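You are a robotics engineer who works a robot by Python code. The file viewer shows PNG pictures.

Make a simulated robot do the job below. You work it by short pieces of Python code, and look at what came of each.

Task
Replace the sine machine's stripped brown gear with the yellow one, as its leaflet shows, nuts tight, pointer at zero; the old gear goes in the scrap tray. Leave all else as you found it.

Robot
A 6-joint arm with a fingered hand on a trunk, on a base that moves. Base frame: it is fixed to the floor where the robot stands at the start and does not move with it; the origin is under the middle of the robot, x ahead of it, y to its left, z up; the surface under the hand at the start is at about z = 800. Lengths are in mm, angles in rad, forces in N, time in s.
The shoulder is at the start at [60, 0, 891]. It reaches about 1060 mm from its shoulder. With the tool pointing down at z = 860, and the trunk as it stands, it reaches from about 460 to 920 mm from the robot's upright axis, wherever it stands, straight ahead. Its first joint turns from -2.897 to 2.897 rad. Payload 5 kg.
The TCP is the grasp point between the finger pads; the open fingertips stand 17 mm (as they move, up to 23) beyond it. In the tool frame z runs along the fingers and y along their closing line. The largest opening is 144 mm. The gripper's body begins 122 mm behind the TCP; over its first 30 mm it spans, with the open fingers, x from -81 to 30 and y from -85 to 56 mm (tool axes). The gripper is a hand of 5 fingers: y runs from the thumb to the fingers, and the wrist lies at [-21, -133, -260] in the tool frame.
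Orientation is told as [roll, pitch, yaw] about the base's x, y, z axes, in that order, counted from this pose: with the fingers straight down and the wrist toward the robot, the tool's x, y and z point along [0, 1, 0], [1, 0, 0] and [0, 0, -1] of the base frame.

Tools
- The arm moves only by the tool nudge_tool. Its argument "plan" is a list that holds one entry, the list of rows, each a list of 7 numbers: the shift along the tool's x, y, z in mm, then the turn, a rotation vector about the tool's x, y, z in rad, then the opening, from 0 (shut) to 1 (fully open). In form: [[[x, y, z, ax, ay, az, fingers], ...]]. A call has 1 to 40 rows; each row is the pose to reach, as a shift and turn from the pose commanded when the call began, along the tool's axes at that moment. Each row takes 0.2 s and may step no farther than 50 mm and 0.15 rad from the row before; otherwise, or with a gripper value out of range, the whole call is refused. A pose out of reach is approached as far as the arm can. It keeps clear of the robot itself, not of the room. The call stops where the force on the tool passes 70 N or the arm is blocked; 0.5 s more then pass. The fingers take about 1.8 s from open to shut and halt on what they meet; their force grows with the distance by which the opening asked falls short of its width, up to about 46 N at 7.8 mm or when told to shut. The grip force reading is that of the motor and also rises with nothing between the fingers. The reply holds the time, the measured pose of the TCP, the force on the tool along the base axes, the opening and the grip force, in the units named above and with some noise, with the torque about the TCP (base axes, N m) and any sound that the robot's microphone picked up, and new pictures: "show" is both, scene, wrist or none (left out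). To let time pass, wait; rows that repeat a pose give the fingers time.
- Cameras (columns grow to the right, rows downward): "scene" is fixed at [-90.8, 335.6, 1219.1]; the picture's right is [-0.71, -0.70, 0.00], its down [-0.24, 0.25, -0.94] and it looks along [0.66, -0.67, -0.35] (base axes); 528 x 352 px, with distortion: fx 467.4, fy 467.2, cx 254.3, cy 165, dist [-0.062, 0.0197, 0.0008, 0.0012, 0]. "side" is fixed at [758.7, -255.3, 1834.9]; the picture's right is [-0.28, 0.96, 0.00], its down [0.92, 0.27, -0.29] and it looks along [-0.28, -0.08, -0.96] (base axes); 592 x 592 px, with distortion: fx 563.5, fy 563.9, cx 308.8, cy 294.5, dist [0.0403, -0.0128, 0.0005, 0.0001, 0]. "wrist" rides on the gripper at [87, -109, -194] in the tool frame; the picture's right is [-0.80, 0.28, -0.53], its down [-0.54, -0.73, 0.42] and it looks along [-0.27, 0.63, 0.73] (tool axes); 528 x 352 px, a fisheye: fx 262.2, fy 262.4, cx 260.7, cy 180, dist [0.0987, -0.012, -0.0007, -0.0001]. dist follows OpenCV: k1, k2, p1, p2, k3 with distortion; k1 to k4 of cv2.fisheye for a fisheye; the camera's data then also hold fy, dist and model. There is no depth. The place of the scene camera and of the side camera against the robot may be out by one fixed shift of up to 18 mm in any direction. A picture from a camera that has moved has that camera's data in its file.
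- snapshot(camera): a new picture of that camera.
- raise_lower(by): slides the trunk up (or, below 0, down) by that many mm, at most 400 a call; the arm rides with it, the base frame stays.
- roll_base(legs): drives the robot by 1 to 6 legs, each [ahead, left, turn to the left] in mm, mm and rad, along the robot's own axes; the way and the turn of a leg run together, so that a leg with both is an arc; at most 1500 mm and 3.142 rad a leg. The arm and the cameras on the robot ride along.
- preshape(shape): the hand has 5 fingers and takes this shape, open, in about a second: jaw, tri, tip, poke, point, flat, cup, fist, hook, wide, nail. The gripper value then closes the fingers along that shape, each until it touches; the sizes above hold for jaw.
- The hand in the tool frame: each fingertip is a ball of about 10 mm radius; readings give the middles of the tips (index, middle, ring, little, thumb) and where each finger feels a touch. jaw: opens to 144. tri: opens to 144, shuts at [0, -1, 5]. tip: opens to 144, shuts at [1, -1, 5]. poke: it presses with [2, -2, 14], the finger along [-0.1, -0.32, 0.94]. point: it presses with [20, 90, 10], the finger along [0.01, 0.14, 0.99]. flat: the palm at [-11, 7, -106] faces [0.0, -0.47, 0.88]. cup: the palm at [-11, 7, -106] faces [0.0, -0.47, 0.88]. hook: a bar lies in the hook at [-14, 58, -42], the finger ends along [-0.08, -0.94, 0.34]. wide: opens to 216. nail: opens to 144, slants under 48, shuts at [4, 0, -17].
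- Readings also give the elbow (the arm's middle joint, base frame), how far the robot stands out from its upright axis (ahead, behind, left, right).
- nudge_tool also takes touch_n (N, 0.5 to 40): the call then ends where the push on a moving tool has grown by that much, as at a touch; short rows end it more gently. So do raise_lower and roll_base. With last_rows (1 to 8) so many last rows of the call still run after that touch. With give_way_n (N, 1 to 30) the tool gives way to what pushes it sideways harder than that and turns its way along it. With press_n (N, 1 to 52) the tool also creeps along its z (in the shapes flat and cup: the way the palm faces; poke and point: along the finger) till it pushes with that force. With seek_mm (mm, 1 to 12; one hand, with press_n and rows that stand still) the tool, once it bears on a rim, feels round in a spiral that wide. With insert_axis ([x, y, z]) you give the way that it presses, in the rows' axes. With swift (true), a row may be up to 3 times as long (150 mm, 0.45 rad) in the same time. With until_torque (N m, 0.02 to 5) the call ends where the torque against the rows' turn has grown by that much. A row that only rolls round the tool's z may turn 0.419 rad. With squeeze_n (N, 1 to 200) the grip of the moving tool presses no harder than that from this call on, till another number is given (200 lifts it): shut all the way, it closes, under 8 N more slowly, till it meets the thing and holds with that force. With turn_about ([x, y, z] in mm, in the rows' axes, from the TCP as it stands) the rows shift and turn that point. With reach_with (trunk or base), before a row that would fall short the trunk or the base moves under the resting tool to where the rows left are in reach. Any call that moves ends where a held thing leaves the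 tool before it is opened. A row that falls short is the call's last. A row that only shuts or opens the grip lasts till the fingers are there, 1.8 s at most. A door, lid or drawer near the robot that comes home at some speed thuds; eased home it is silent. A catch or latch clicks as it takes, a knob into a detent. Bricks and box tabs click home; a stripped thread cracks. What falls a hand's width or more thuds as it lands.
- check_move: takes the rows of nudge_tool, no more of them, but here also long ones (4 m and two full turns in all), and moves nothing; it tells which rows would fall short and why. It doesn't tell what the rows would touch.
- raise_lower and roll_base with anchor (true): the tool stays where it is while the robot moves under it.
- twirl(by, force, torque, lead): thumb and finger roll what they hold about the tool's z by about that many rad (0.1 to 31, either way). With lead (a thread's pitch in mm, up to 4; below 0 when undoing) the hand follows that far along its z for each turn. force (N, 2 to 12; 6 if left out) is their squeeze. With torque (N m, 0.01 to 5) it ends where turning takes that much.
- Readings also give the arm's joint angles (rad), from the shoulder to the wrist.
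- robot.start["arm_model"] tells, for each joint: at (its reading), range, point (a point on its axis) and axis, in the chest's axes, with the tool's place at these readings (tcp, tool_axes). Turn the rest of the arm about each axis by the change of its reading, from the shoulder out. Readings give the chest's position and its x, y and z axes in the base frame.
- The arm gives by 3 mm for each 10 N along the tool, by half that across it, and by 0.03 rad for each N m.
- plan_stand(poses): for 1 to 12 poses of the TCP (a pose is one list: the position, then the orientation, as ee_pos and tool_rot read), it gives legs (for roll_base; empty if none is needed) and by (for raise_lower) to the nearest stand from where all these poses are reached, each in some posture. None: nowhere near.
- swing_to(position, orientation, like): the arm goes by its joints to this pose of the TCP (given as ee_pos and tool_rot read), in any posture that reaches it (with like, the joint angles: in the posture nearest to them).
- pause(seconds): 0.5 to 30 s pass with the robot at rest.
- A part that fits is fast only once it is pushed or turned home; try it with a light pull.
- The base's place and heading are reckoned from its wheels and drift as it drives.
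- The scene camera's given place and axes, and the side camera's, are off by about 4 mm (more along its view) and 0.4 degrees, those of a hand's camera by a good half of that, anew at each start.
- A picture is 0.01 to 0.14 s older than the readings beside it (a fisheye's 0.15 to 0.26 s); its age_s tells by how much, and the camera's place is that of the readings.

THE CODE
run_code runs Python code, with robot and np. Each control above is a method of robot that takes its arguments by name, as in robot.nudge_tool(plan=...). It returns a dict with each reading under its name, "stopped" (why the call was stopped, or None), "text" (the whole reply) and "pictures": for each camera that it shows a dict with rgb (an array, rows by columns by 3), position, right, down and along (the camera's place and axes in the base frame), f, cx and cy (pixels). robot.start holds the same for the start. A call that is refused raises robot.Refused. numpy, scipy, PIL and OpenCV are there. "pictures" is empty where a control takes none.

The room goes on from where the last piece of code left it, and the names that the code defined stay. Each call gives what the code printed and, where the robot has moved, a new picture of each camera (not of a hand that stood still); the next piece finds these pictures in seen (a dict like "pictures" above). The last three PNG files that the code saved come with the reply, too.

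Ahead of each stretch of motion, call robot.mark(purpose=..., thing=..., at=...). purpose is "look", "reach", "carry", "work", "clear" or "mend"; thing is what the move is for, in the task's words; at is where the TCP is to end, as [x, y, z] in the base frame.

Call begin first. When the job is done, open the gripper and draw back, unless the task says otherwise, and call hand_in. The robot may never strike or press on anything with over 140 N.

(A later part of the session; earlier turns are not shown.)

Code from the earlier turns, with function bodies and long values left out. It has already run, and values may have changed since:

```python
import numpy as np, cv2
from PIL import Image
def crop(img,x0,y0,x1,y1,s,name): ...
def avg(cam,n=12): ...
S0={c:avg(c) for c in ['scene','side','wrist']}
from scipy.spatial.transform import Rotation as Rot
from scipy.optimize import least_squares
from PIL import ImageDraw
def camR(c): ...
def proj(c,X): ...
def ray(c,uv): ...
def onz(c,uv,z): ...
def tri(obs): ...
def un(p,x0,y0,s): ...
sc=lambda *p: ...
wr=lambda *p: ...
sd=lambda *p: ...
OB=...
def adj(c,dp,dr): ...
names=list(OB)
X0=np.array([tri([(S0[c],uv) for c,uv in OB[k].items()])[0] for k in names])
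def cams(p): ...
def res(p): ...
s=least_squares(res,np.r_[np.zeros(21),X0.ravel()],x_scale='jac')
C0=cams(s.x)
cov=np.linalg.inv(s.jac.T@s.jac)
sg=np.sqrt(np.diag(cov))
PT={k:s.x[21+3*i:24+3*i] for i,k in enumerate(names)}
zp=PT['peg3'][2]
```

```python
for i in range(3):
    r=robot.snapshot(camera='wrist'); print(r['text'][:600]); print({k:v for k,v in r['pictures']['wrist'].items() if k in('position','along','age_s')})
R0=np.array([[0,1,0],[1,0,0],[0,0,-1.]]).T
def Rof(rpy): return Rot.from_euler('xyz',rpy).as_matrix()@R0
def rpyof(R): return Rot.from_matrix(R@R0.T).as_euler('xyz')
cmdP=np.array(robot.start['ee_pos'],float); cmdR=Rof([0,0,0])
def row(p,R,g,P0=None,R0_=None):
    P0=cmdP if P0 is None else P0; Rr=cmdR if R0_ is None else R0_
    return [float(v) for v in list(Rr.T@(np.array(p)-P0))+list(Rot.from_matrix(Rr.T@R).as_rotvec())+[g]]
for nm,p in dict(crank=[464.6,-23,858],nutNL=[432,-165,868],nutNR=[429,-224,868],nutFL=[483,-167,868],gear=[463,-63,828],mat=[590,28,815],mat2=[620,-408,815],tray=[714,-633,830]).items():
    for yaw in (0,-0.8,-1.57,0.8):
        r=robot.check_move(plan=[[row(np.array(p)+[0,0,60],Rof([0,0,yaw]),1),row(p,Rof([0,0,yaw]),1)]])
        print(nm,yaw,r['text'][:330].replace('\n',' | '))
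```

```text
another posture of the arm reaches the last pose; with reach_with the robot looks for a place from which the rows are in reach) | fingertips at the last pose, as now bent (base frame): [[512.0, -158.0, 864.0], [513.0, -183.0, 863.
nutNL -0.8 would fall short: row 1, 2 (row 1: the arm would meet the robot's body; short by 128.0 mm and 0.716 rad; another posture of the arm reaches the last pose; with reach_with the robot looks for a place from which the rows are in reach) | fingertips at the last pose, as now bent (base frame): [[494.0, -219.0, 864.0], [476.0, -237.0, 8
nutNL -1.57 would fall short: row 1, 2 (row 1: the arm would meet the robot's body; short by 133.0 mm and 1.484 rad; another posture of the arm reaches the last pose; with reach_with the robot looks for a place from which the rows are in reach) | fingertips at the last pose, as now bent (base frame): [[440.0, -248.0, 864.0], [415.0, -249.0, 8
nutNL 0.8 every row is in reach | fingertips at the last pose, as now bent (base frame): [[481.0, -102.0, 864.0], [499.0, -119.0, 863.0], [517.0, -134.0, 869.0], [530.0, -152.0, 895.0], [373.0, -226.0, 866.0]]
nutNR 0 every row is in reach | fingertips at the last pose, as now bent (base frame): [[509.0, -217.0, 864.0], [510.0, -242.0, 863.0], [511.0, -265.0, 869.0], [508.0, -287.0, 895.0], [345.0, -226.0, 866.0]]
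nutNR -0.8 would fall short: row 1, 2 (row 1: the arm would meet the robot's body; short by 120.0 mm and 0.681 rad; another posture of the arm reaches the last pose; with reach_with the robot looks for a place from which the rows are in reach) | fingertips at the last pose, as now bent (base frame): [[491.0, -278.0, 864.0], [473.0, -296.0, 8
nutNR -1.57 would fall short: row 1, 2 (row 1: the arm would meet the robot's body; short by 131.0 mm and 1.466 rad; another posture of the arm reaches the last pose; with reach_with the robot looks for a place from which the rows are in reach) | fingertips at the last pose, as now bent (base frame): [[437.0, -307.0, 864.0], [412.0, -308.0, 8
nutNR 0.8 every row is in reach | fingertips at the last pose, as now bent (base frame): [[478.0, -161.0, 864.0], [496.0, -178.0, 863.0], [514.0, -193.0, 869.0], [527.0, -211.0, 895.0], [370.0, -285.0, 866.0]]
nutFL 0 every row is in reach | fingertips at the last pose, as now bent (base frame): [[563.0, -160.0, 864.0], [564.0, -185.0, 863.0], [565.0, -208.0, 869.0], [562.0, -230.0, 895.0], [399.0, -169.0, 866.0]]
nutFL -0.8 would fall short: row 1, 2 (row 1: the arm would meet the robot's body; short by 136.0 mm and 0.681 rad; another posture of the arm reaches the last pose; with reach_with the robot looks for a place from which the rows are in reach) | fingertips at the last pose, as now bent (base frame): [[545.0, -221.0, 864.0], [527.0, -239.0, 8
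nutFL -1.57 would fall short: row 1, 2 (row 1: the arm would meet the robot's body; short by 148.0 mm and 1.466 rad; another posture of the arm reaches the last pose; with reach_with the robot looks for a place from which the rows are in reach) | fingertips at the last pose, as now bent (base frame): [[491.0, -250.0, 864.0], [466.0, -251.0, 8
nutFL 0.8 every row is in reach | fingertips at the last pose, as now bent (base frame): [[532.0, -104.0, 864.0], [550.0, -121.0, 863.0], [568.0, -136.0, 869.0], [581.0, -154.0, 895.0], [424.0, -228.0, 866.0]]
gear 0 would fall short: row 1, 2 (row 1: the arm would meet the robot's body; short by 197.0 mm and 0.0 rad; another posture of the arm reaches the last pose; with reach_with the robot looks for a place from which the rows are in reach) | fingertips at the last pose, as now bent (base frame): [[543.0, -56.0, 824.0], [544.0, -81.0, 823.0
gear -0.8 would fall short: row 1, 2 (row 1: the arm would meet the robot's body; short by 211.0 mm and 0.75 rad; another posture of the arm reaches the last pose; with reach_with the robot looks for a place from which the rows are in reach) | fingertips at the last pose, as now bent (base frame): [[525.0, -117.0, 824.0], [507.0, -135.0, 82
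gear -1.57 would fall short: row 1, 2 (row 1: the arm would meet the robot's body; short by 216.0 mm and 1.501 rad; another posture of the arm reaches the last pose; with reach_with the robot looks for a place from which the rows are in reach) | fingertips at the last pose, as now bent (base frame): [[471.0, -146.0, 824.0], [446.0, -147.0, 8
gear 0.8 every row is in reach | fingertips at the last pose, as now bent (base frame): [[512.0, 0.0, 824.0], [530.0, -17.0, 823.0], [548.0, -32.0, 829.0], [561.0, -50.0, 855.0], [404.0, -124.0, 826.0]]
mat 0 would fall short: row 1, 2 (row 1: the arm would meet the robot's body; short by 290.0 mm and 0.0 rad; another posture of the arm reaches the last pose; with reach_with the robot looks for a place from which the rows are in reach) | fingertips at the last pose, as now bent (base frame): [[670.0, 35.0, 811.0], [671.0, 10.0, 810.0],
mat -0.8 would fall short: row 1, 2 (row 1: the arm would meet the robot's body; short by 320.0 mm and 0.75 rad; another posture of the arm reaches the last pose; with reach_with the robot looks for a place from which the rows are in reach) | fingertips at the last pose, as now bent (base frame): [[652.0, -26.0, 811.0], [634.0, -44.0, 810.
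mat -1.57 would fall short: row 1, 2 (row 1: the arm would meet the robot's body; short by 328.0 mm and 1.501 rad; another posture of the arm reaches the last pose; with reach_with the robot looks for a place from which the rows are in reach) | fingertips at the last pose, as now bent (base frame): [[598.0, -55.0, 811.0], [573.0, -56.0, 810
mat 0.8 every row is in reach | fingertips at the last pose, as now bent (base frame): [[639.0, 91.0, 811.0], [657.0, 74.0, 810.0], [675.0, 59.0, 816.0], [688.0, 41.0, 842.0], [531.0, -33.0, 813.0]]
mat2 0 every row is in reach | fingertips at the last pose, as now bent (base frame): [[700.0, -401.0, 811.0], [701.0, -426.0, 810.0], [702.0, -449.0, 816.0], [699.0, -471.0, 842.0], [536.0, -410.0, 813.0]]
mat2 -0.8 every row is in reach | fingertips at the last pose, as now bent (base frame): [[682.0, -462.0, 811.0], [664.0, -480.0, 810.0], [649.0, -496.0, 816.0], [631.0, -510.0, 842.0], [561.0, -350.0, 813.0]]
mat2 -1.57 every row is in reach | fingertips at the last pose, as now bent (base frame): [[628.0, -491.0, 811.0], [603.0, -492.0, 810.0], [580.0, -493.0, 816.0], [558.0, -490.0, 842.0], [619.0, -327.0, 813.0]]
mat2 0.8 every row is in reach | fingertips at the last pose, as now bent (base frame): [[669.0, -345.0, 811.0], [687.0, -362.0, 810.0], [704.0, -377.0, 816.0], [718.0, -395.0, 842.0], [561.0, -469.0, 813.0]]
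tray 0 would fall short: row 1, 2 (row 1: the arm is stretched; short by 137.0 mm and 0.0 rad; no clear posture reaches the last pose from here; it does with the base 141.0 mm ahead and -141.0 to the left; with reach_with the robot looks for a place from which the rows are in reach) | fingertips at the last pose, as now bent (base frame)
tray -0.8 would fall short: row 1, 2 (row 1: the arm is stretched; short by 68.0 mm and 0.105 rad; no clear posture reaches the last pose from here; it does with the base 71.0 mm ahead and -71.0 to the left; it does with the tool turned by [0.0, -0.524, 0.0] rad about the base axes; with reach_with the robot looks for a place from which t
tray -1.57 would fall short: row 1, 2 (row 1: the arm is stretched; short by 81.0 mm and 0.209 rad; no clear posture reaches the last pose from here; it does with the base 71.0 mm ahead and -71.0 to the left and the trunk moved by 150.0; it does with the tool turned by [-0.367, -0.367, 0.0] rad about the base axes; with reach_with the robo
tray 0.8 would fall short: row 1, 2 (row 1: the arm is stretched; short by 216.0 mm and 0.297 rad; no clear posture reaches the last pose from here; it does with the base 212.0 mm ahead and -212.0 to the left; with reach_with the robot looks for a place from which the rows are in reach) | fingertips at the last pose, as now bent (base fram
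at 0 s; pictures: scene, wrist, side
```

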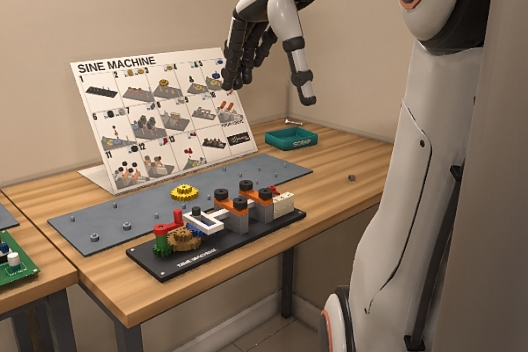

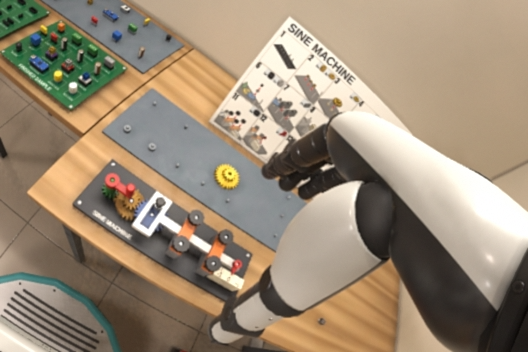

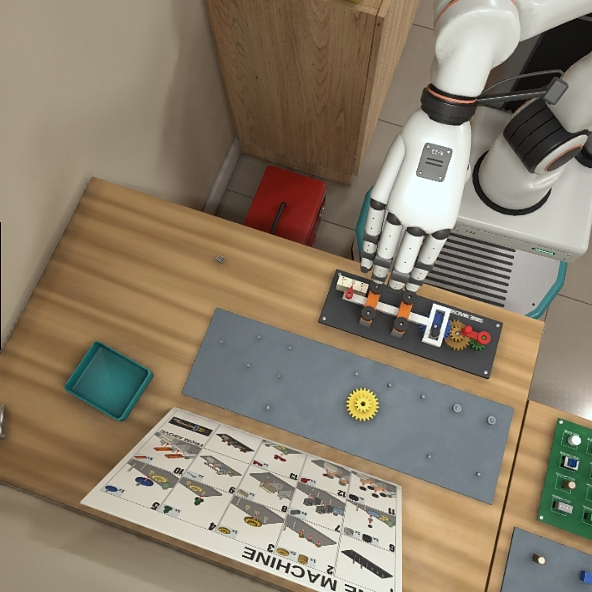

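```python
AM=robot.start['arm_model']; AT=np.array(AM['at']); AP=np.array(AM['point']); AX=np.array(AM['axis'])
TCP0=np.array(AM['tcp']); TR0=np.array(AM['tool_axes']).T
def fk(q,chest=np.array([0,0,891.]),pts=False):
    R=np.eye(3); t=np.zeros(3); L=[]
    for i in range(7):
        if i==2: continue
        L.append(R@AP[i]+t+chest)
        Ri=Rot.from_rotvec(AX[i]/np.linalg.norm(AX[i])*(q[i]-AT[i])).as_matrix()
        t=t+R@(AP[i]-Ri@AP[i]); R=R@Ri
    return (R@TCP0+t+chest,R@TR0,np.array(L)) if pts else (R@TCP0+t+chest,R@TR0)
def ik(p,R,q0,dz=0):
    idx=[0,1,3,4,5,6]
    def f(x):
        q=np.zeros(7);q[idx]=x;pp,RR=fk(q,np.array([0,0,891.+dz]))
        return np.r_[pp-p,300*Rot.from_matrix(RR@R.T).as_rotvec(),0.01*(x-np.array(q0)[idx])]
    s=least_squares(f,np.array(q0)[idx]); q=np.zeros(7); q[idx]=s.x; return q,np.linalg.norm(s.fun[:6])
r=robot.snapshot(camera='wrist'); print(r['text'][:300]); print({k:v for k,v in r['pictures']['wrist'].items() if k in('position','along','age_s')})
for dz in (0,150,280):
  print('dz',dz)
  for nm,p in dict(crank=[464.6,-23,868],nutNL=[432,-165,868],gear=[463,-63,828],mat=[590,0,815],mat2=[620,-408,815]).items():
    out=''
    for yaw in (-0.4,0,0.8,1.57):
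        pp=np.array(p,float)
        q,e=ik(pp,Rof([0,0,yaw]),AT,dz)
        r=robot.check_move(plan=[[row(pp+[0,0,-dz],Rof([0,0,yaw]),1)]])
        r2=robot.check_move(plan=[[row(pp+[0,0,-dz],Rof([0,0,yaw]),1),row(pp+[0,0,70-dz],Rof([0,0,yaw]),1)]])
        out+=' | %.1f %s%s %s'%(yaw,'Y' if 'every row' in r['text'] else 'n','Y' if 'every row' in r2['text'] else 'n',np.round(q[[0,1,3,4,5,6]],1))
    print(nm,out)
```

```text
taken
{'position': array([ 295.4, -106.1, 1259.7]), 'along': array([ 0.63, -0.27, -0.73]), 'age_s': 0.219}
dz 0
crank  | -0.4 nn [-0.  -0.5  2.4 -0.6  0.8  0.5] | 0.0 nn [ 0.2 -0.5  2.4 -0.   0.7 -0.5] | 0.8 YY [ 0.4 -0.2  2.2  0.4  1.2 -1.8] | 1.6 YY [ 0.4  0.1  1.9  0.1  1.8 -2.6]
nutNL  | -0.4 nn [ 0.5 -0.5  2.4 -0.1  0.7 -0.4] | 0.0 nn [ 0.7 -0.4  2.3  0.3  0.9 -1.2] | 0.8 YY [ 0.8 -0.1  2.   0.3  1.5 -2.2] | 1.6 YY [ 0.6  0.2  1.8 -0.2  2.  -3. ]
gear  | -0.4 nn [ 0.1 -0.4  2.4 -0.5  0.6  0.4] | 0.0 nn [ 0.3 -0.4  2.4  0.2  0.6 -0.7] | 0.8 YY [ 0.5 -0.1  2.2  0.4  1.2 -2. ] | 1.6 YY [ 0.4  0.1  1.9  0.1  1.7 -2.7]
mat  | -0.4 nn [-0.1 -0.   2.1 -0.7  0.6  0.7] | 0.0 YY [ 0.1 -0.   2.1 -0.   0.5 -0.2] | 0.8 YY [ 0.2  0.1  1.9  0.5  1.  -1.8] | 1.6 YY [ 0.2  0.4  1.6  0.1  1.7 -2.5]
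mat2  | -0.4 YY [ 0.7  0.4  1.6  0.2  0.7 -0.7] | 0.0 YY [ 0.8  0.5  1.4  0.4  1.  -1.4] | 0.8 YY [ 0.8  0.9  0.8  0.1  1.8 -2.3] | 1.6 nn [ 0.8  1.2  0.2 -0.7  2.8 -3.4]
dz 150
crank  | -0.4 nn [-0.  -0.2  2.6  2.2 -0.4 -1.7] | 0.0 nn [ 0.2 -0.2  2.6  0.6  0.2 -0.8] | 0.8 YY [ 0.4 -0.   2.4  0.7  0.9 -2.1] | 1.6 YY [ 0.4  0.2  2.1  0.3  1.4 -2.7]
nutNL  | -0.4 nn [ 0.5 -0.2  2.6  0.4  0.2 -0.6] | 0.0 YY [ 0.7 -0.1  2.5  0.9  0.5 -1.7] | 0.8 YY [ 0.8  0.1  2.2  0.5  1.1 -2.4] | 1.6 YY [ 0.6  0.3  1.9  0.   1.6 -2.9]
gear  | -0.4 nn [ 0.1 -0.1  2.6  1.6 -0.2 -1.3] | 0.0 nn [ 0.3 -0.1  2.6  1.5  0.2 -1.8] | 0.8 YY [ 0.5  0.1  2.3  0.8  0.9 -2.3] | 1.6 YY [ 0.4  0.3  2.   0.3  1.4 -2.8]
mat  | -0.4 nn [-0.1  0.2  2.3  1.9 -0.3 -1.3] | 0.0 nn [ 0.1  0.2  2.3  1.3  0.  -1.4] | 0.8 YY [ 0.2  0.4  2.   0.9  0.7 -2.1] | 1.6 YY [ 0.2  0.6  1.7  0.3  1.4 -2.6]
mat2  | -0.4 YY [ 0.7  0.6  1.7  0.6  0.4 -1. ] | 0.0 YY [ 0.8  0.7  1.5  0.7  0.7 -1.6] | 0.8 YY [ 0.8  1.   1.   0.2  1.5 -2.3] | 1.6 nn [ 0.8  1.4  0.2 -0.5  2.5 -3.2]
dz 280
crank  | -0.4 nn [-0.   0.2  2.6  0.8 -0.5 -0.2] | 0.0 nn [ 0.2  0.2  2.6 -0.2 -0.4  0.2] | 0.8 YY [ 0.4  0.3  2.4  1.2  0.7 -2.6] | 1.6 YY [ 0.4  0.5  2.1  0.5  1.1 -2.8]
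nutNL  | -0.4 nn [ 0.5  0.2  2.6 -0.1 -0.4  0.2] | 0.0 YY [ 0.7  0.3  2.5  1.9  0.5 -2.8] | 0.8 YY [ 0.8  0.4  2.2  0.8  0.9 -2.7] | 1.6 YY [ 0.6  0.6  2.   0.2  1.3 -3. ]
gear  | -0.4 nn [ 0.1 -3.1  4.1 -0.8  1.9 -0.4] | 0.0 nn [ 0.3  0.4  2.6 -0.3 -0.5  0.3] | 0.8 YY [ 0.5  0.5  2.3  1.2  0.7 -2.8] | 1.6 YY [ 0.4  0.6  2.   0.4  1.1 -2.9]
mat  | -0.4 nn [-0.1  0.6  2.2  1.  -0.4 -0.3] | 0.0 nn [ 0.1  0.6  2.2 -0.  -0.4  0.1] | 0.8 YY [ 0.2  0.7  2.   1.3  0.6 -2.5] | 1.6 YY [ 0.2  0.8  1.7  0.5  1.2 -2.7]
mat2  | -0.4 YY [ 0.7  0.8  1.6 -1.7 -0.2  1.5] | 0.0 YY [ 0.8  0.9  1.5 -1.9 -0.6  1.6] | 0.8 YY [ 0.8  1.2  1.   0.3  1.4 -2.4] | 1.6 nn [ 0.8  1.6  0.2 -0.3  2.2 -3.1]
at 0 s; pictures: scene, wrist, side
```

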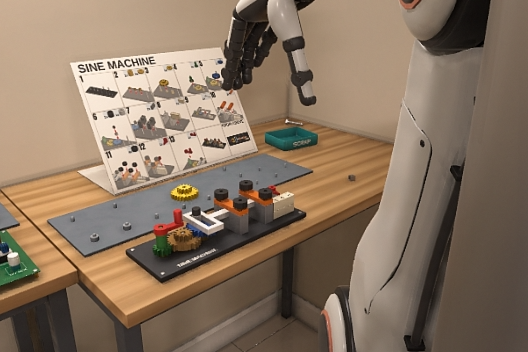

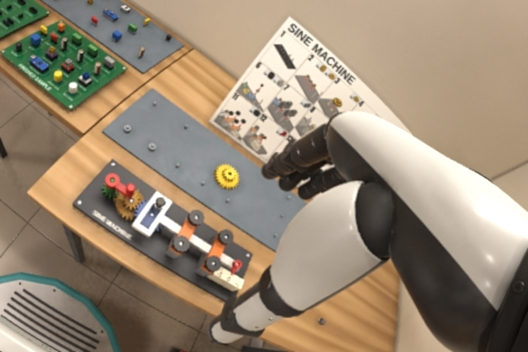

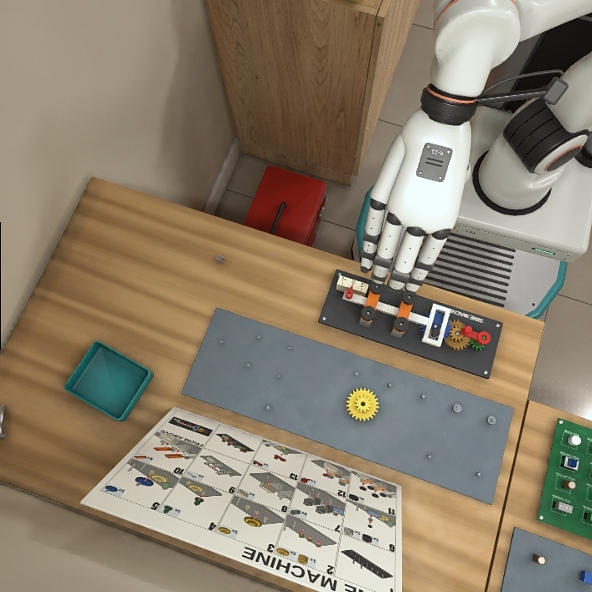

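```python
ang=np.arctan2(-(PT['scrFL'][0]-PT['scrFR'][0]+PT['scrNL'][0]-PT['scrNR'][0]),(PT['scrFL'][1]-PT['scrFR'][1]+PT['scrNL'][1]-PT['scrNR'][1]))
MO=np.array([464.6,-22.96,0]); MA=ang
def M(u,v,z):
    U=np.array([np.sin(MA),-np.cos(MA),0]);V=np.array([np.cos(MA),np.sin(MA),0])
    return MO+np.multiply.outer(u,U)+np.multiply.outer(v,V)+np.multiply.outer(z,[0,0,1.])
def toM(X):
    U=np.array([np.sin(MA),-np.cos(MA),0]);V=np.array([np.cos(MA),np.sin(MA),0]); d=np.array(X)-MO
    return np.stack([d@U,d@V,d[...,2]],-1)
print(MA)
for k in PT: print(k,toM(PT[k]))
def ortho(c,z,u0,u1,v0,v1,s=8,grid=10):
    uu,vv=np.meshgrid(np.arange(u0,u1,1/s),np.arange(v1,v0,-1/s))
    uv=proj(c,M(uu.ravel(),vv.ravel(),np.full(uu.size,z))).astype(np.float32)
    im=cv2.remap(c['rgb'],uv[:,0].reshape(uu.shape),uv[:,1].reshape(uu.shape),cv2.INTER_CUBIC)
    im=Image.fromarray(im); d=ImageDraw.Draw(im)
    if grid:
        for u in range(int(np.ceil(u0/grid))*grid,int(u1),grid):
            d.text(((u-u0)*s+2,2),str(u),fill=(0,255,255))
            for v in range(int(np.ceil(v0/grid))*grid,int(v1),grid):
                x,y=(u-u0)*s,(v1-v)*s; d.line([x-3,y,x+3,y],fill=(0,255,255)); d.line([x,y-3,x,y+3],fill=(0,255,255))
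        for v in range(int(np.ceil(v0/grid))*grid,int(v1),grid): d.text((2,(v1-v)*s),str(v),fill=(0,255,255))
    return im
def stack(ims,name,hor=False):
    if hor:
        W=sum(i.width for i in ims);H=max(i.height for i in ims)
    else:
        W=max(i.width for i in ims);H=sum(i.height for i in ims)
    o=Image.new('RGB',(W,H));k=0
    for i in ims:
        o.paste(i,(k,0) if hor else (0,k)); k+=i.width if hor else i.height
    o.save(name); return o
stack([ortho(C0['side'],852,-20,280,-50,50,5),ortho(C0['wrist'],852,-20,280,-50,50,5)],'a.png')
# elevation in the plane v=const from the scene camera
def elev(c,v,u0,u1,z0,z1,s=8,grid=10):
    uu,zz=np.meshgrid(np.arange(u0,u1,1/s),np.arange(z1,z0,-1/s))
    uv=proj(c,M(uu.ravel(),np.full(uu.size,v),zz.ravel())).astype(np.float32)
    im=Image.fromarray(cv2.remap(c['rgb'],uv[:,0].reshape(uu.shape),uv[:,1].reshape(uu.shape),cv2.INTER_CUBIC)); d=ImageDraw.Draw(im)
    for u in range(int(np.ceil(u0/grid))*grid,int(u1),grid):
        d.text(((u-u0)*s+2,2),str(u),fill=(0,255,255))
        for z in range(int(np.ceil(z0/grid))*grid,int(z1),grid):
            x,y=(u-u0)*s,(z1-z)*s; d.line([x-3,y,x+3,y],fill=(0,255,255)); d.line([x,y-3,x,y+3],fill=(0,255,255))
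    for z in range(int(np.ceil(z0/grid))*grid,int(z1),grid): d.text((2,(z1-z)*s),str(z),fill=(0,255,255))
    return im
stack([elev(C0['scene'],-36,-20,280,795,895,5),elev(C0['scene'],0,-20,280,795,895,5)],'b.png')
```

```text
-0.04733128577727613
scrFL [-29.24  45.67 813.29]
scrNL [-29.17 -45.96 813.28]
scrFR [276.29  45.98 813.3 ]
scrNR [275.21 -46.27 813.26]
nutFL [143.05  25.71 872.32]
nutNL [143.21 -25.76 872.32]
nutFR [202.88  25.75 872.3 ]
nutNR [202.95 -25.62 872.31]
crankhub [  0.     0.01 862.79]
knob [ 32.77   0.7  880.56]
axle2 [ 40.47   0.04 837.77]
axle3 [ 81.54   0.22 838.86]
cap [ 81.64  17.72 862.44]
yellow [162.61 172.59 829.41]
ptr [245.54   0.2  859.67]
peg3 [ 65.86 124.52 816.98]
peg4 [126.97 124.19 816.97]
peg5 [188.7  124.6  816.98]
at 0 s; pictures: a.png, b.png
```

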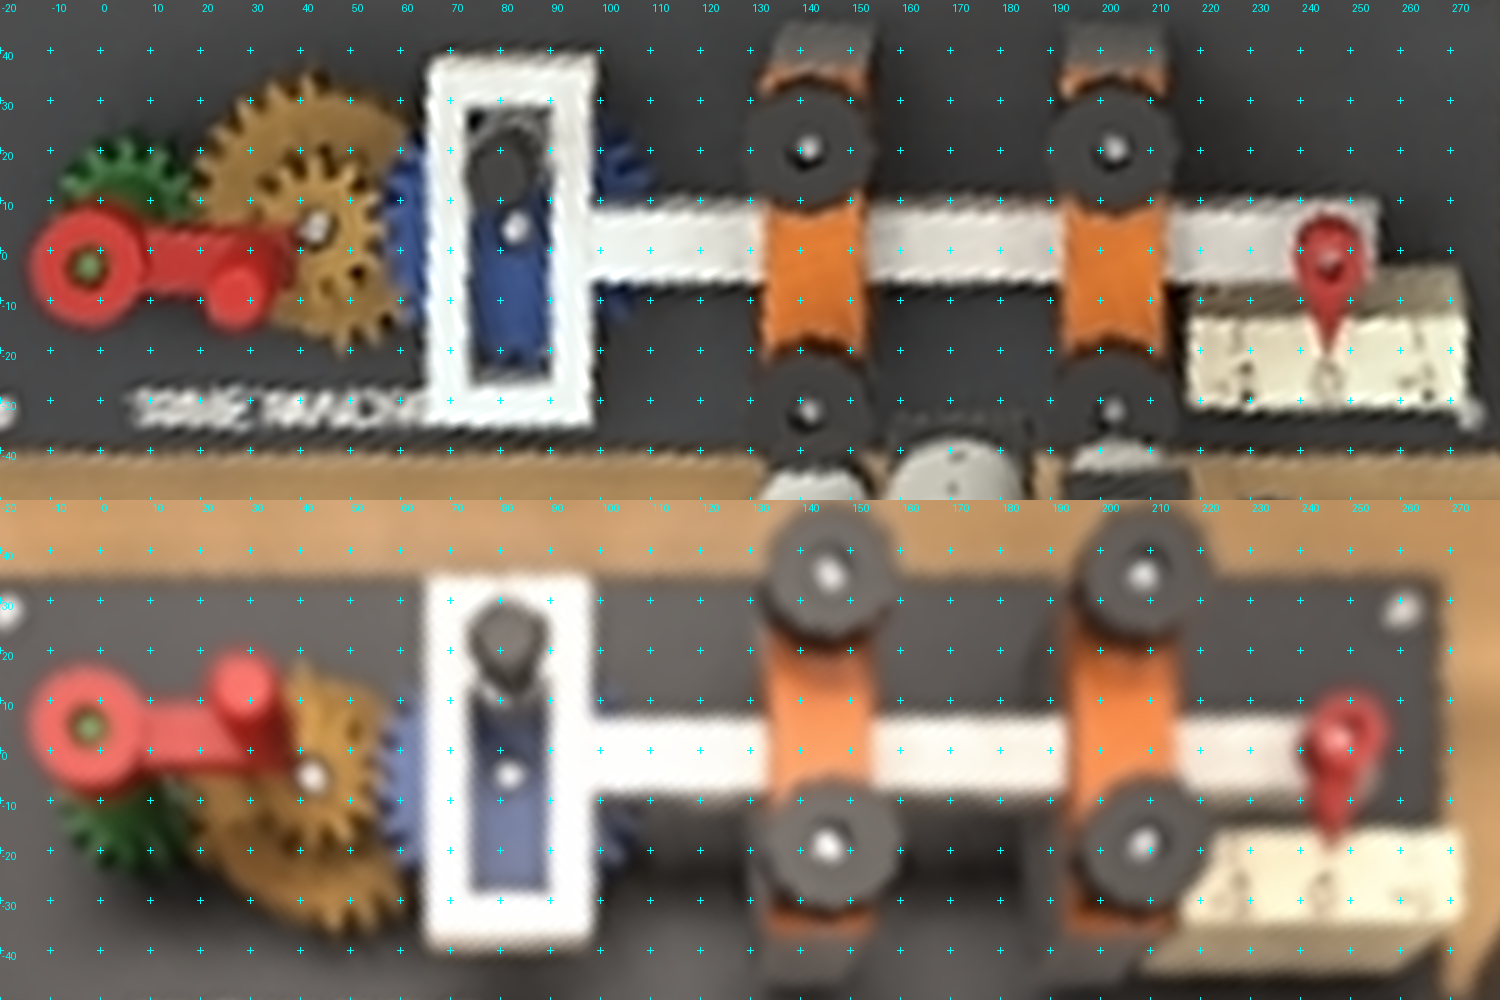

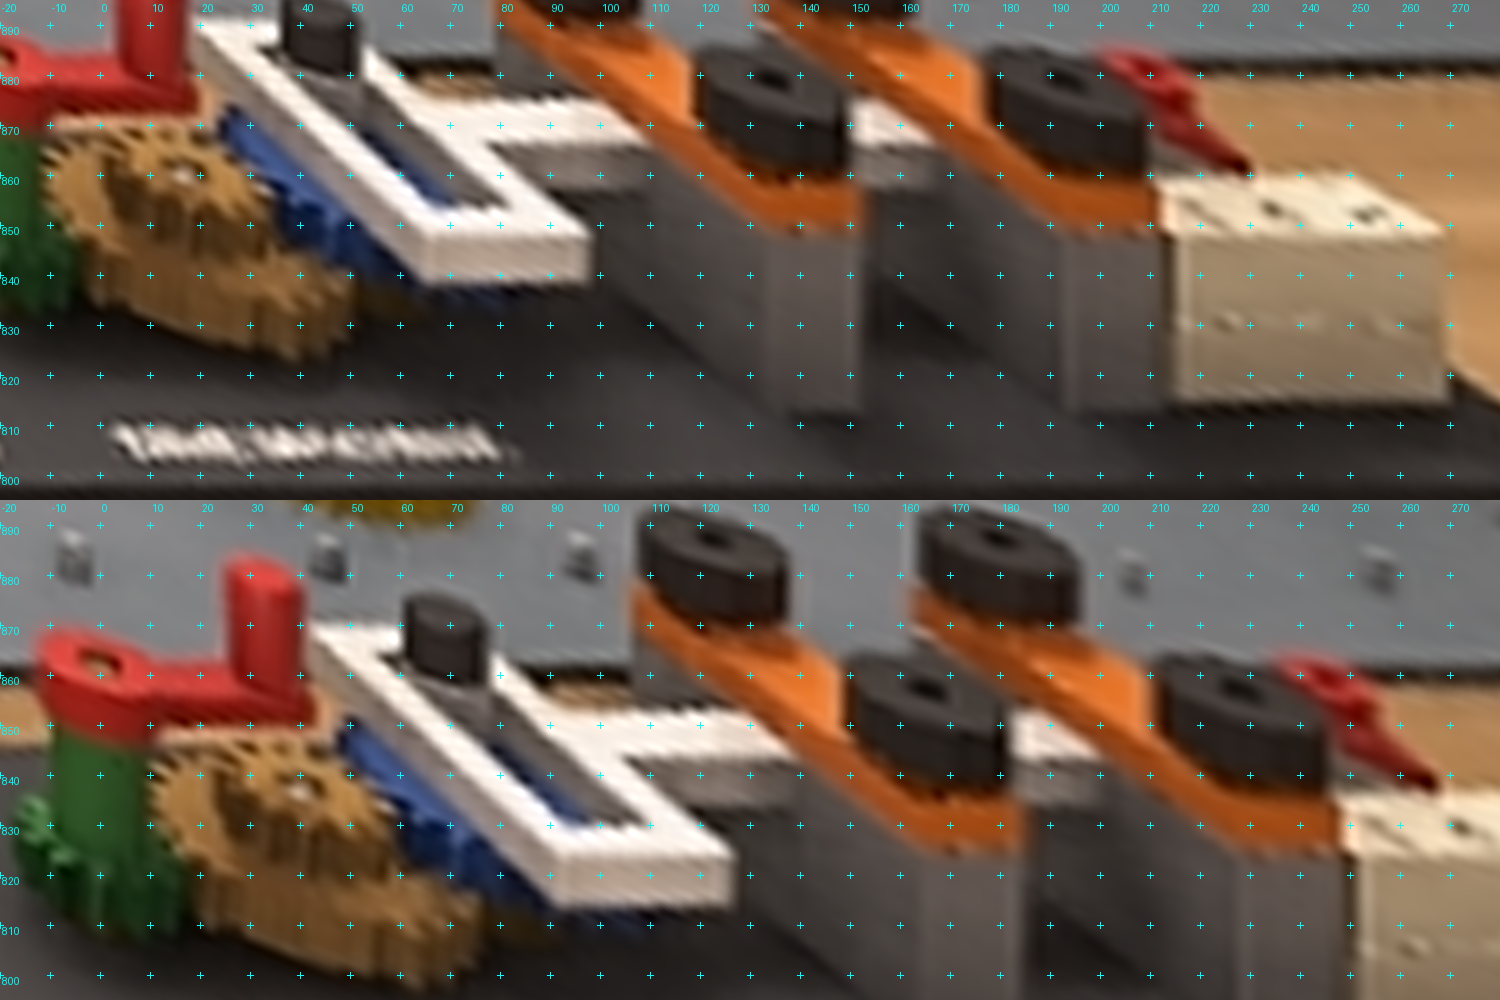

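```python
def circ(u,v,z,r,n=48):
    t=np.linspace(0,2*np.pi,n+1); return M(u+r*np.cos(t),v+r*np.sin(t),np.full(n+1,float(z)))
def rect(u0,u1,v0,v1,z):
    return M(np.array([u0,u1,u1,u0,u0.real]),np.array([v0,v0,v1,v1,v0]),np.full(5,float(z)))
def dense(L,step=3):
    o=[]
    for a,b in zip(L[:-1],L[1:]):
        n=max(1,int(np.linalg.norm(b-a)/step)); o+=[a+(b-a)*k/n for k in range(n)]
    return np.array(o+[L[-1]])
def over(c,lines,box,s,col=(0,255,255),gam=1.0):
    x0,y0,x1,y1=[int(b) for b in box]; img=c['rgb']
    if gam!=1: img=(255*(img/255.)**gam).astype(np.uint8)
    im=Image.fromarray(img).crop((x0,y0,x1,y1)).resize((int((x1-x0)*s),int((y1-y0)*s)),Image.BICUBIC); d=ImageDraw.Draw(im)
    for L in lines:
        L=np.atleast_2d(L)
        if len(L)==1:
            x,y=(proj(c,L)[0]-[x0,y0]+.5)*s-.5; d.line([x-4,y,x+4,y],fill=col); d.line([x,y-4,x,y+4],fill=col); continue
        uv=(proj(c,dense(L))-[x0,y0]+.5)*s-.5; d.line([tuple(p) for p in uv],fill=col,width=1)
    return im
def model():
    L=[rect(-35,282,-52,52,812.5)]
    for u in (143,203):
        L+=[rect(u-10,u+10,-36,36,z) for z in (812.5,849,858.5)]
        for v in (-25.7,25.7): L+=[circ(u,v,873,13),circ(u,v,860,13)]
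    L+=[rect(64.5,98.5,-36,36,z) for z in (838.5,848.5)]+[rect(73.5,89.5,-27.5,27.5,848.5),rect(98.5,254,-7.3,7.3,848.5)]
    L+=[circ(0,0,863,11.5),circ(0,0,852,11.5),circ(32.8,.7,881,6.5),circ(40.5,0,816,29.3),circ(40.5,0,826,29.3),circ(40.5,0,837,15.8),circ(81.5,0,827,29.3),circ(81.5,0,837,29.3),circ(81.6,17.7,862.5,7)]
    L+=[circ(162.6,172.6,829.5,15.8),circ(162.6,172.6,818.5,29.3),circ(162.6,172.6,808.5,29.3)]
    return L
over(C0['scene'],model(),(140,178,250,268),13,gam=0.7).save('a.png')
over(C0['scene'],model(),(200,172,310,242),13,gam=0.7).save('b.png')
over(C0['wrist'],model(),(85,160,255,300),8).save('c.png')
```

```text
at 0 s; pictures: a.png, b.png, c.png
```

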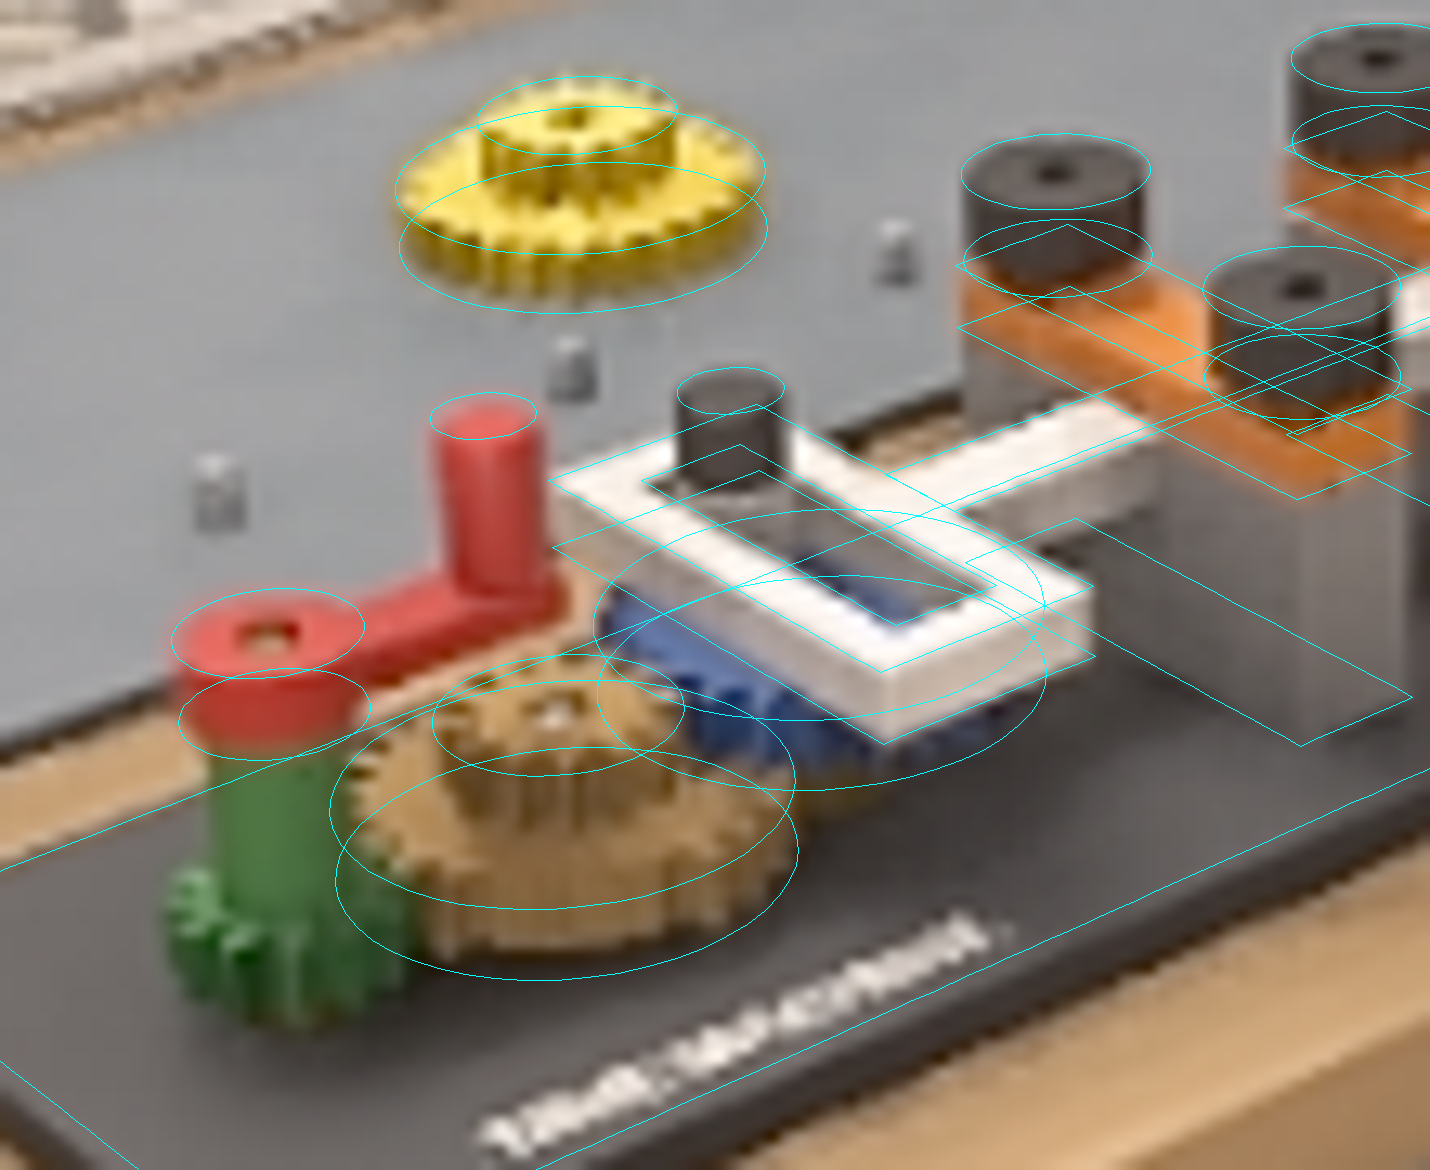

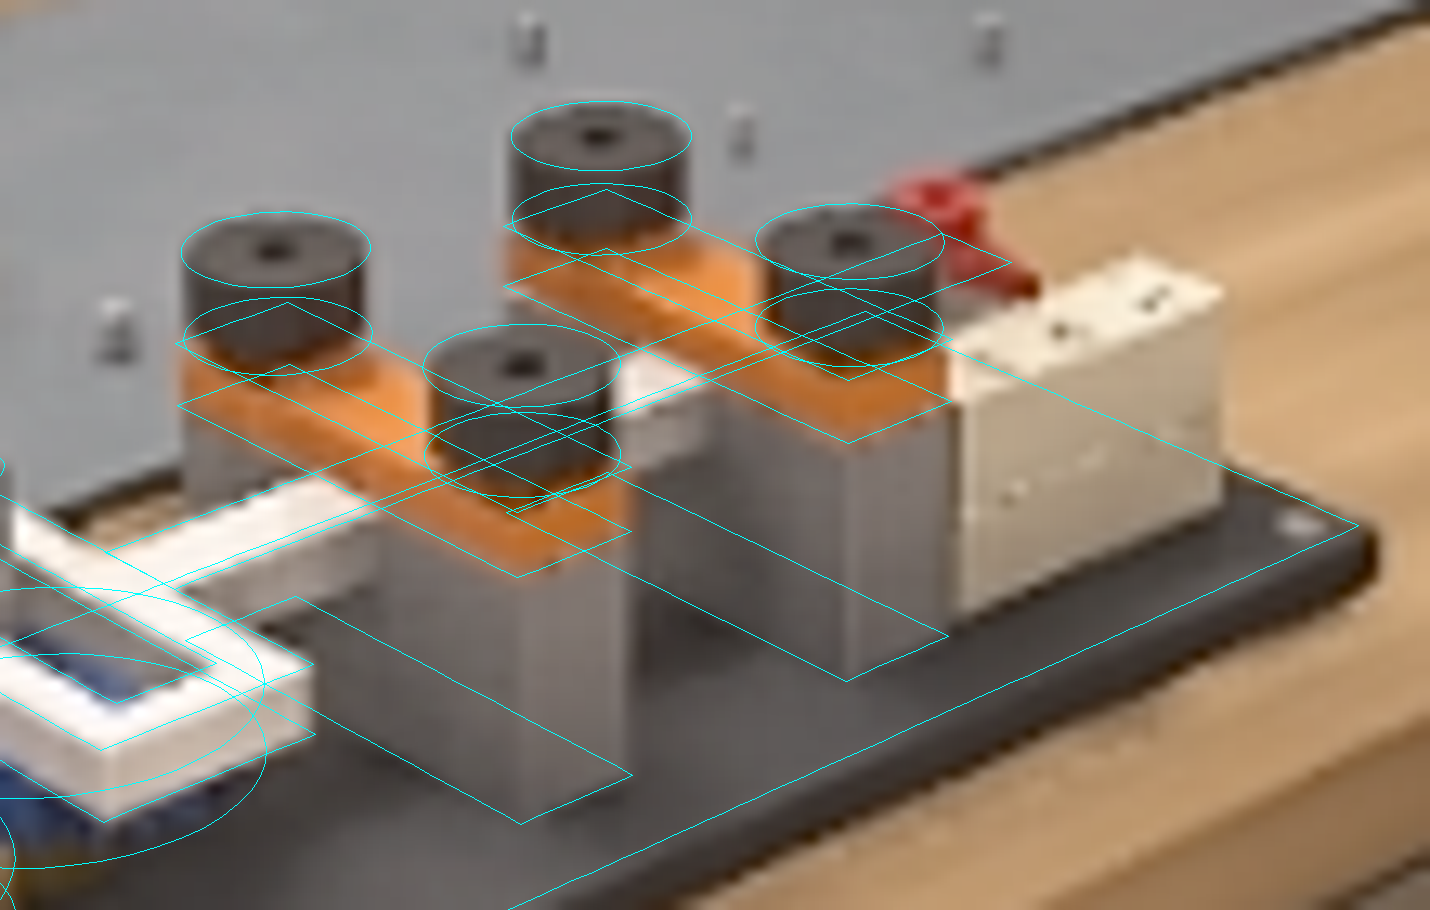

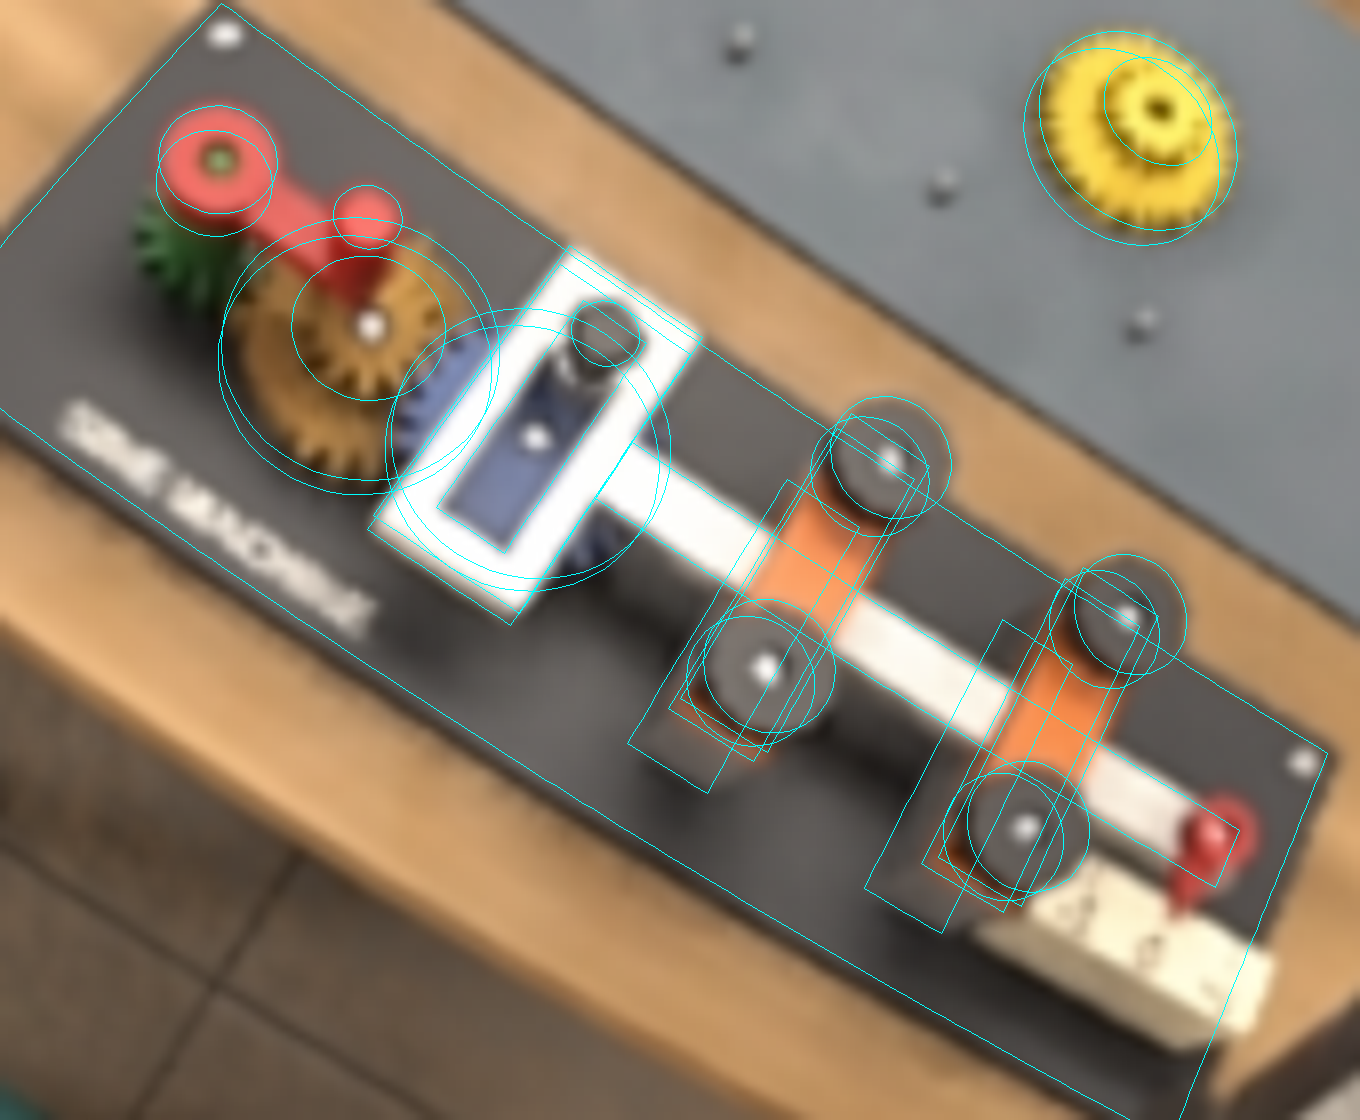

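```python
def ok(poses,dz=0):
    r=robot.check_move(plan=[[row(np.array(p)-[0,0,dz],R,1) for p,R in poses]]); return 'every row' in r['text']
Y=lambda a:Rof([0,0,a])
for dz in (0,30,60,90,120):
    out=''
    for nm,p in dict(rod122=M(122,0,848),rod165=M(165,0,848),gear=M(40.5,0,838),blue=M(81.5,0,838),crank=M(0,33,878),nutNL=M(143,-26,872),strap=M(143,0,858)).items():
        ys=[a for a in np.arange(-0.25,2.06,0.1) if ok([(p+[0,0,60],Y(a)),(p,Y(a))],dz)]
        out+=' %s[%.2f,%.2f]'%(nm,min(ys),max(ys))
    print(dz,out)
for dz in (0,60,120):
  for yaw in (-0.8,-0.4,0,0.4):
    o=''
    for lean in (0,0.1,0.2,0.3,0.4,0.5):
        d=np.array([640,-620,0.]);d/=np.linalg.norm(d); ax=np.cross(d,[0,0,1])
        R=Rot.from_rotvec(ax*lean).as_matrix()@Y(yaw); p=np.array([703,-618,835.])
        o+='Y' if ok([(p+[-100,100,60],R),(p+[0,0,50],R),(p,R)],dz) else 'n'
    print('tray',dz,yaw,o)
```

```text
0  rod122[0.05,1.65] rod165[-0.25,1.55] gear[0.45,1.85] blue[0.25,1.75] crank[0.45,1.95] nutNL[0.05,1.55] strap[-0.15,1.65]
30  rod122[0.05,1.65] rod165[-0.25,1.55] gear[0.55,1.85] blue[0.25,1.75] crank[0.45,1.95] nutNL[0.05,1.55] strap[-0.15,1.65]
60  rod122[0.05,1.65] rod165[-0.25,1.55] gear[0.55,1.85] blue[0.25,1.75] crank[0.55,1.95] nutNL[0.05,1.65] strap[-0.15,1.65]
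90  rod122[0.05,1.75] rod165[-0.25,1.65] gear[0.55,1.95] blue[0.25,1.85] crank[0.55,1.95] nutNL[0.05,1.65] strap[-0.15,1.65]
120  rod122[0.05,1.75] rod165[-0.25,1.65] gear[0.55,1.95] blue[0.25,1.85] crank[0.55,2.05] nutNL[0.05,1.65] strap[-0.15,1.65]
tray 0 -0.8 nnYYYn
tray 0 -0.4 nnYYYY
tray 0 0 nnnnYY
tray 0 0.4 nnnnnn
tray 60 -0.8 nYYYnn
tray 60 -0.4 nnYYYY
tray 60 0 nnnYYY
tray 60 0.4 nnnnnY
tray 120 -0.8 YYYYnn
tray 120 -0.4 nYYYYY
tray 120 0 nnnYYY
tray 120 0.4 nnnnnY
at 0 s; pictures: scene, wrist, side
```

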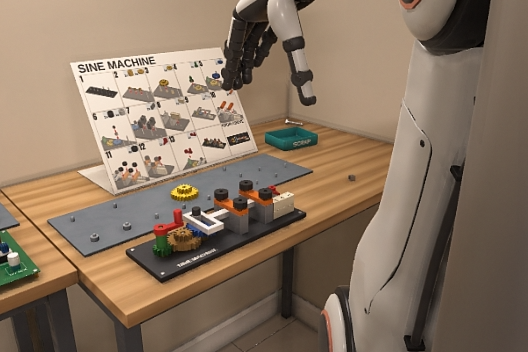

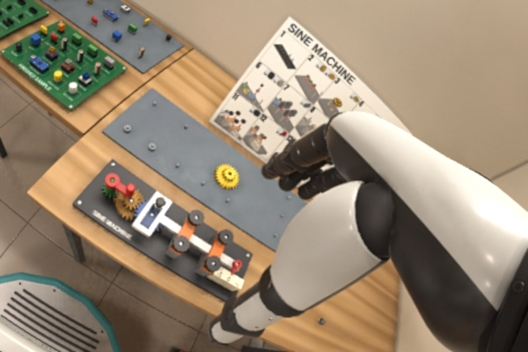

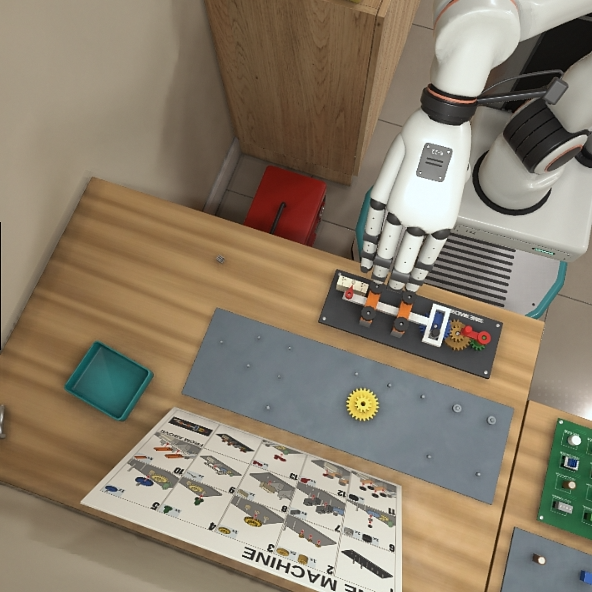

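```python
LOG=[]
def rep(r,full=False):
    global LAST; LAST=r; LOG.append({k:v for k,v in r.items() if k!='pictures'})
    if full: print(r['text']); return
    print('t',r.get('clock'),'pos',r['ee_pos'],'M',toM(r['ee_pos']),'rot',r['tool_rot'],'F',r['contact_force'],'T',r['wrist_torque'],'w',r['width'],'gf',r['gripper_force'],'stop',r['stopped'])
robot.mark(purpose='reach',thing='crank knob',at=[float(v) for v in M(40,5,882)])
r=robot.preshape(shape='tip'); rep(r,True)
S1={c:avg(c,8) for c in ['scene','side','wrist']}
crop(S1['wrist']['rgb'],100,60,528,352,3,'a.png')
crop(S1['scene']['rgb'],190,0,350,130,7,'b.png')
```

```text
clock: 0.9
ee_pos: [404.7, -191.4, 1063.9]
tool_rot: [-0.001, -0.001, -0.002]
contact_force: [-0.8, 0.0, 0.2]
wrist_torque: [0.0, -0.03, 0.01]
width: 140.0
gripper_force: 0.0
shape: tip
fingertips: [[1.5, 75.9, 5.9], [-12.6, -5.1, -60.2], [-36.8, -10.8, -76.1], [-51.1, -13.6, -80.0], [0.0, -82.7, 4.1]]
joint angles: [0.794, -0.4, 0.0, 1.838, 0.037, 1.487, -1.269]
elbow: [-8.8, 71.2, 1232.4]
trunk travel left (down, up): [-300.0, 290.0]
robot x, y, heading: [-1.4, -1.3, 0.001]
stands out: [493.0, 319.0, 319.0, 319.0]
chest position: [0.1, 0.7, 891.3]
chest axes: [[1.0, 0.0, 0.0], [0.0, 1.0, -0.0001], [0.0, 0.0001, 1.0]]
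at 1 s; pictures: scene, wrist, side, a.png, b.png
```

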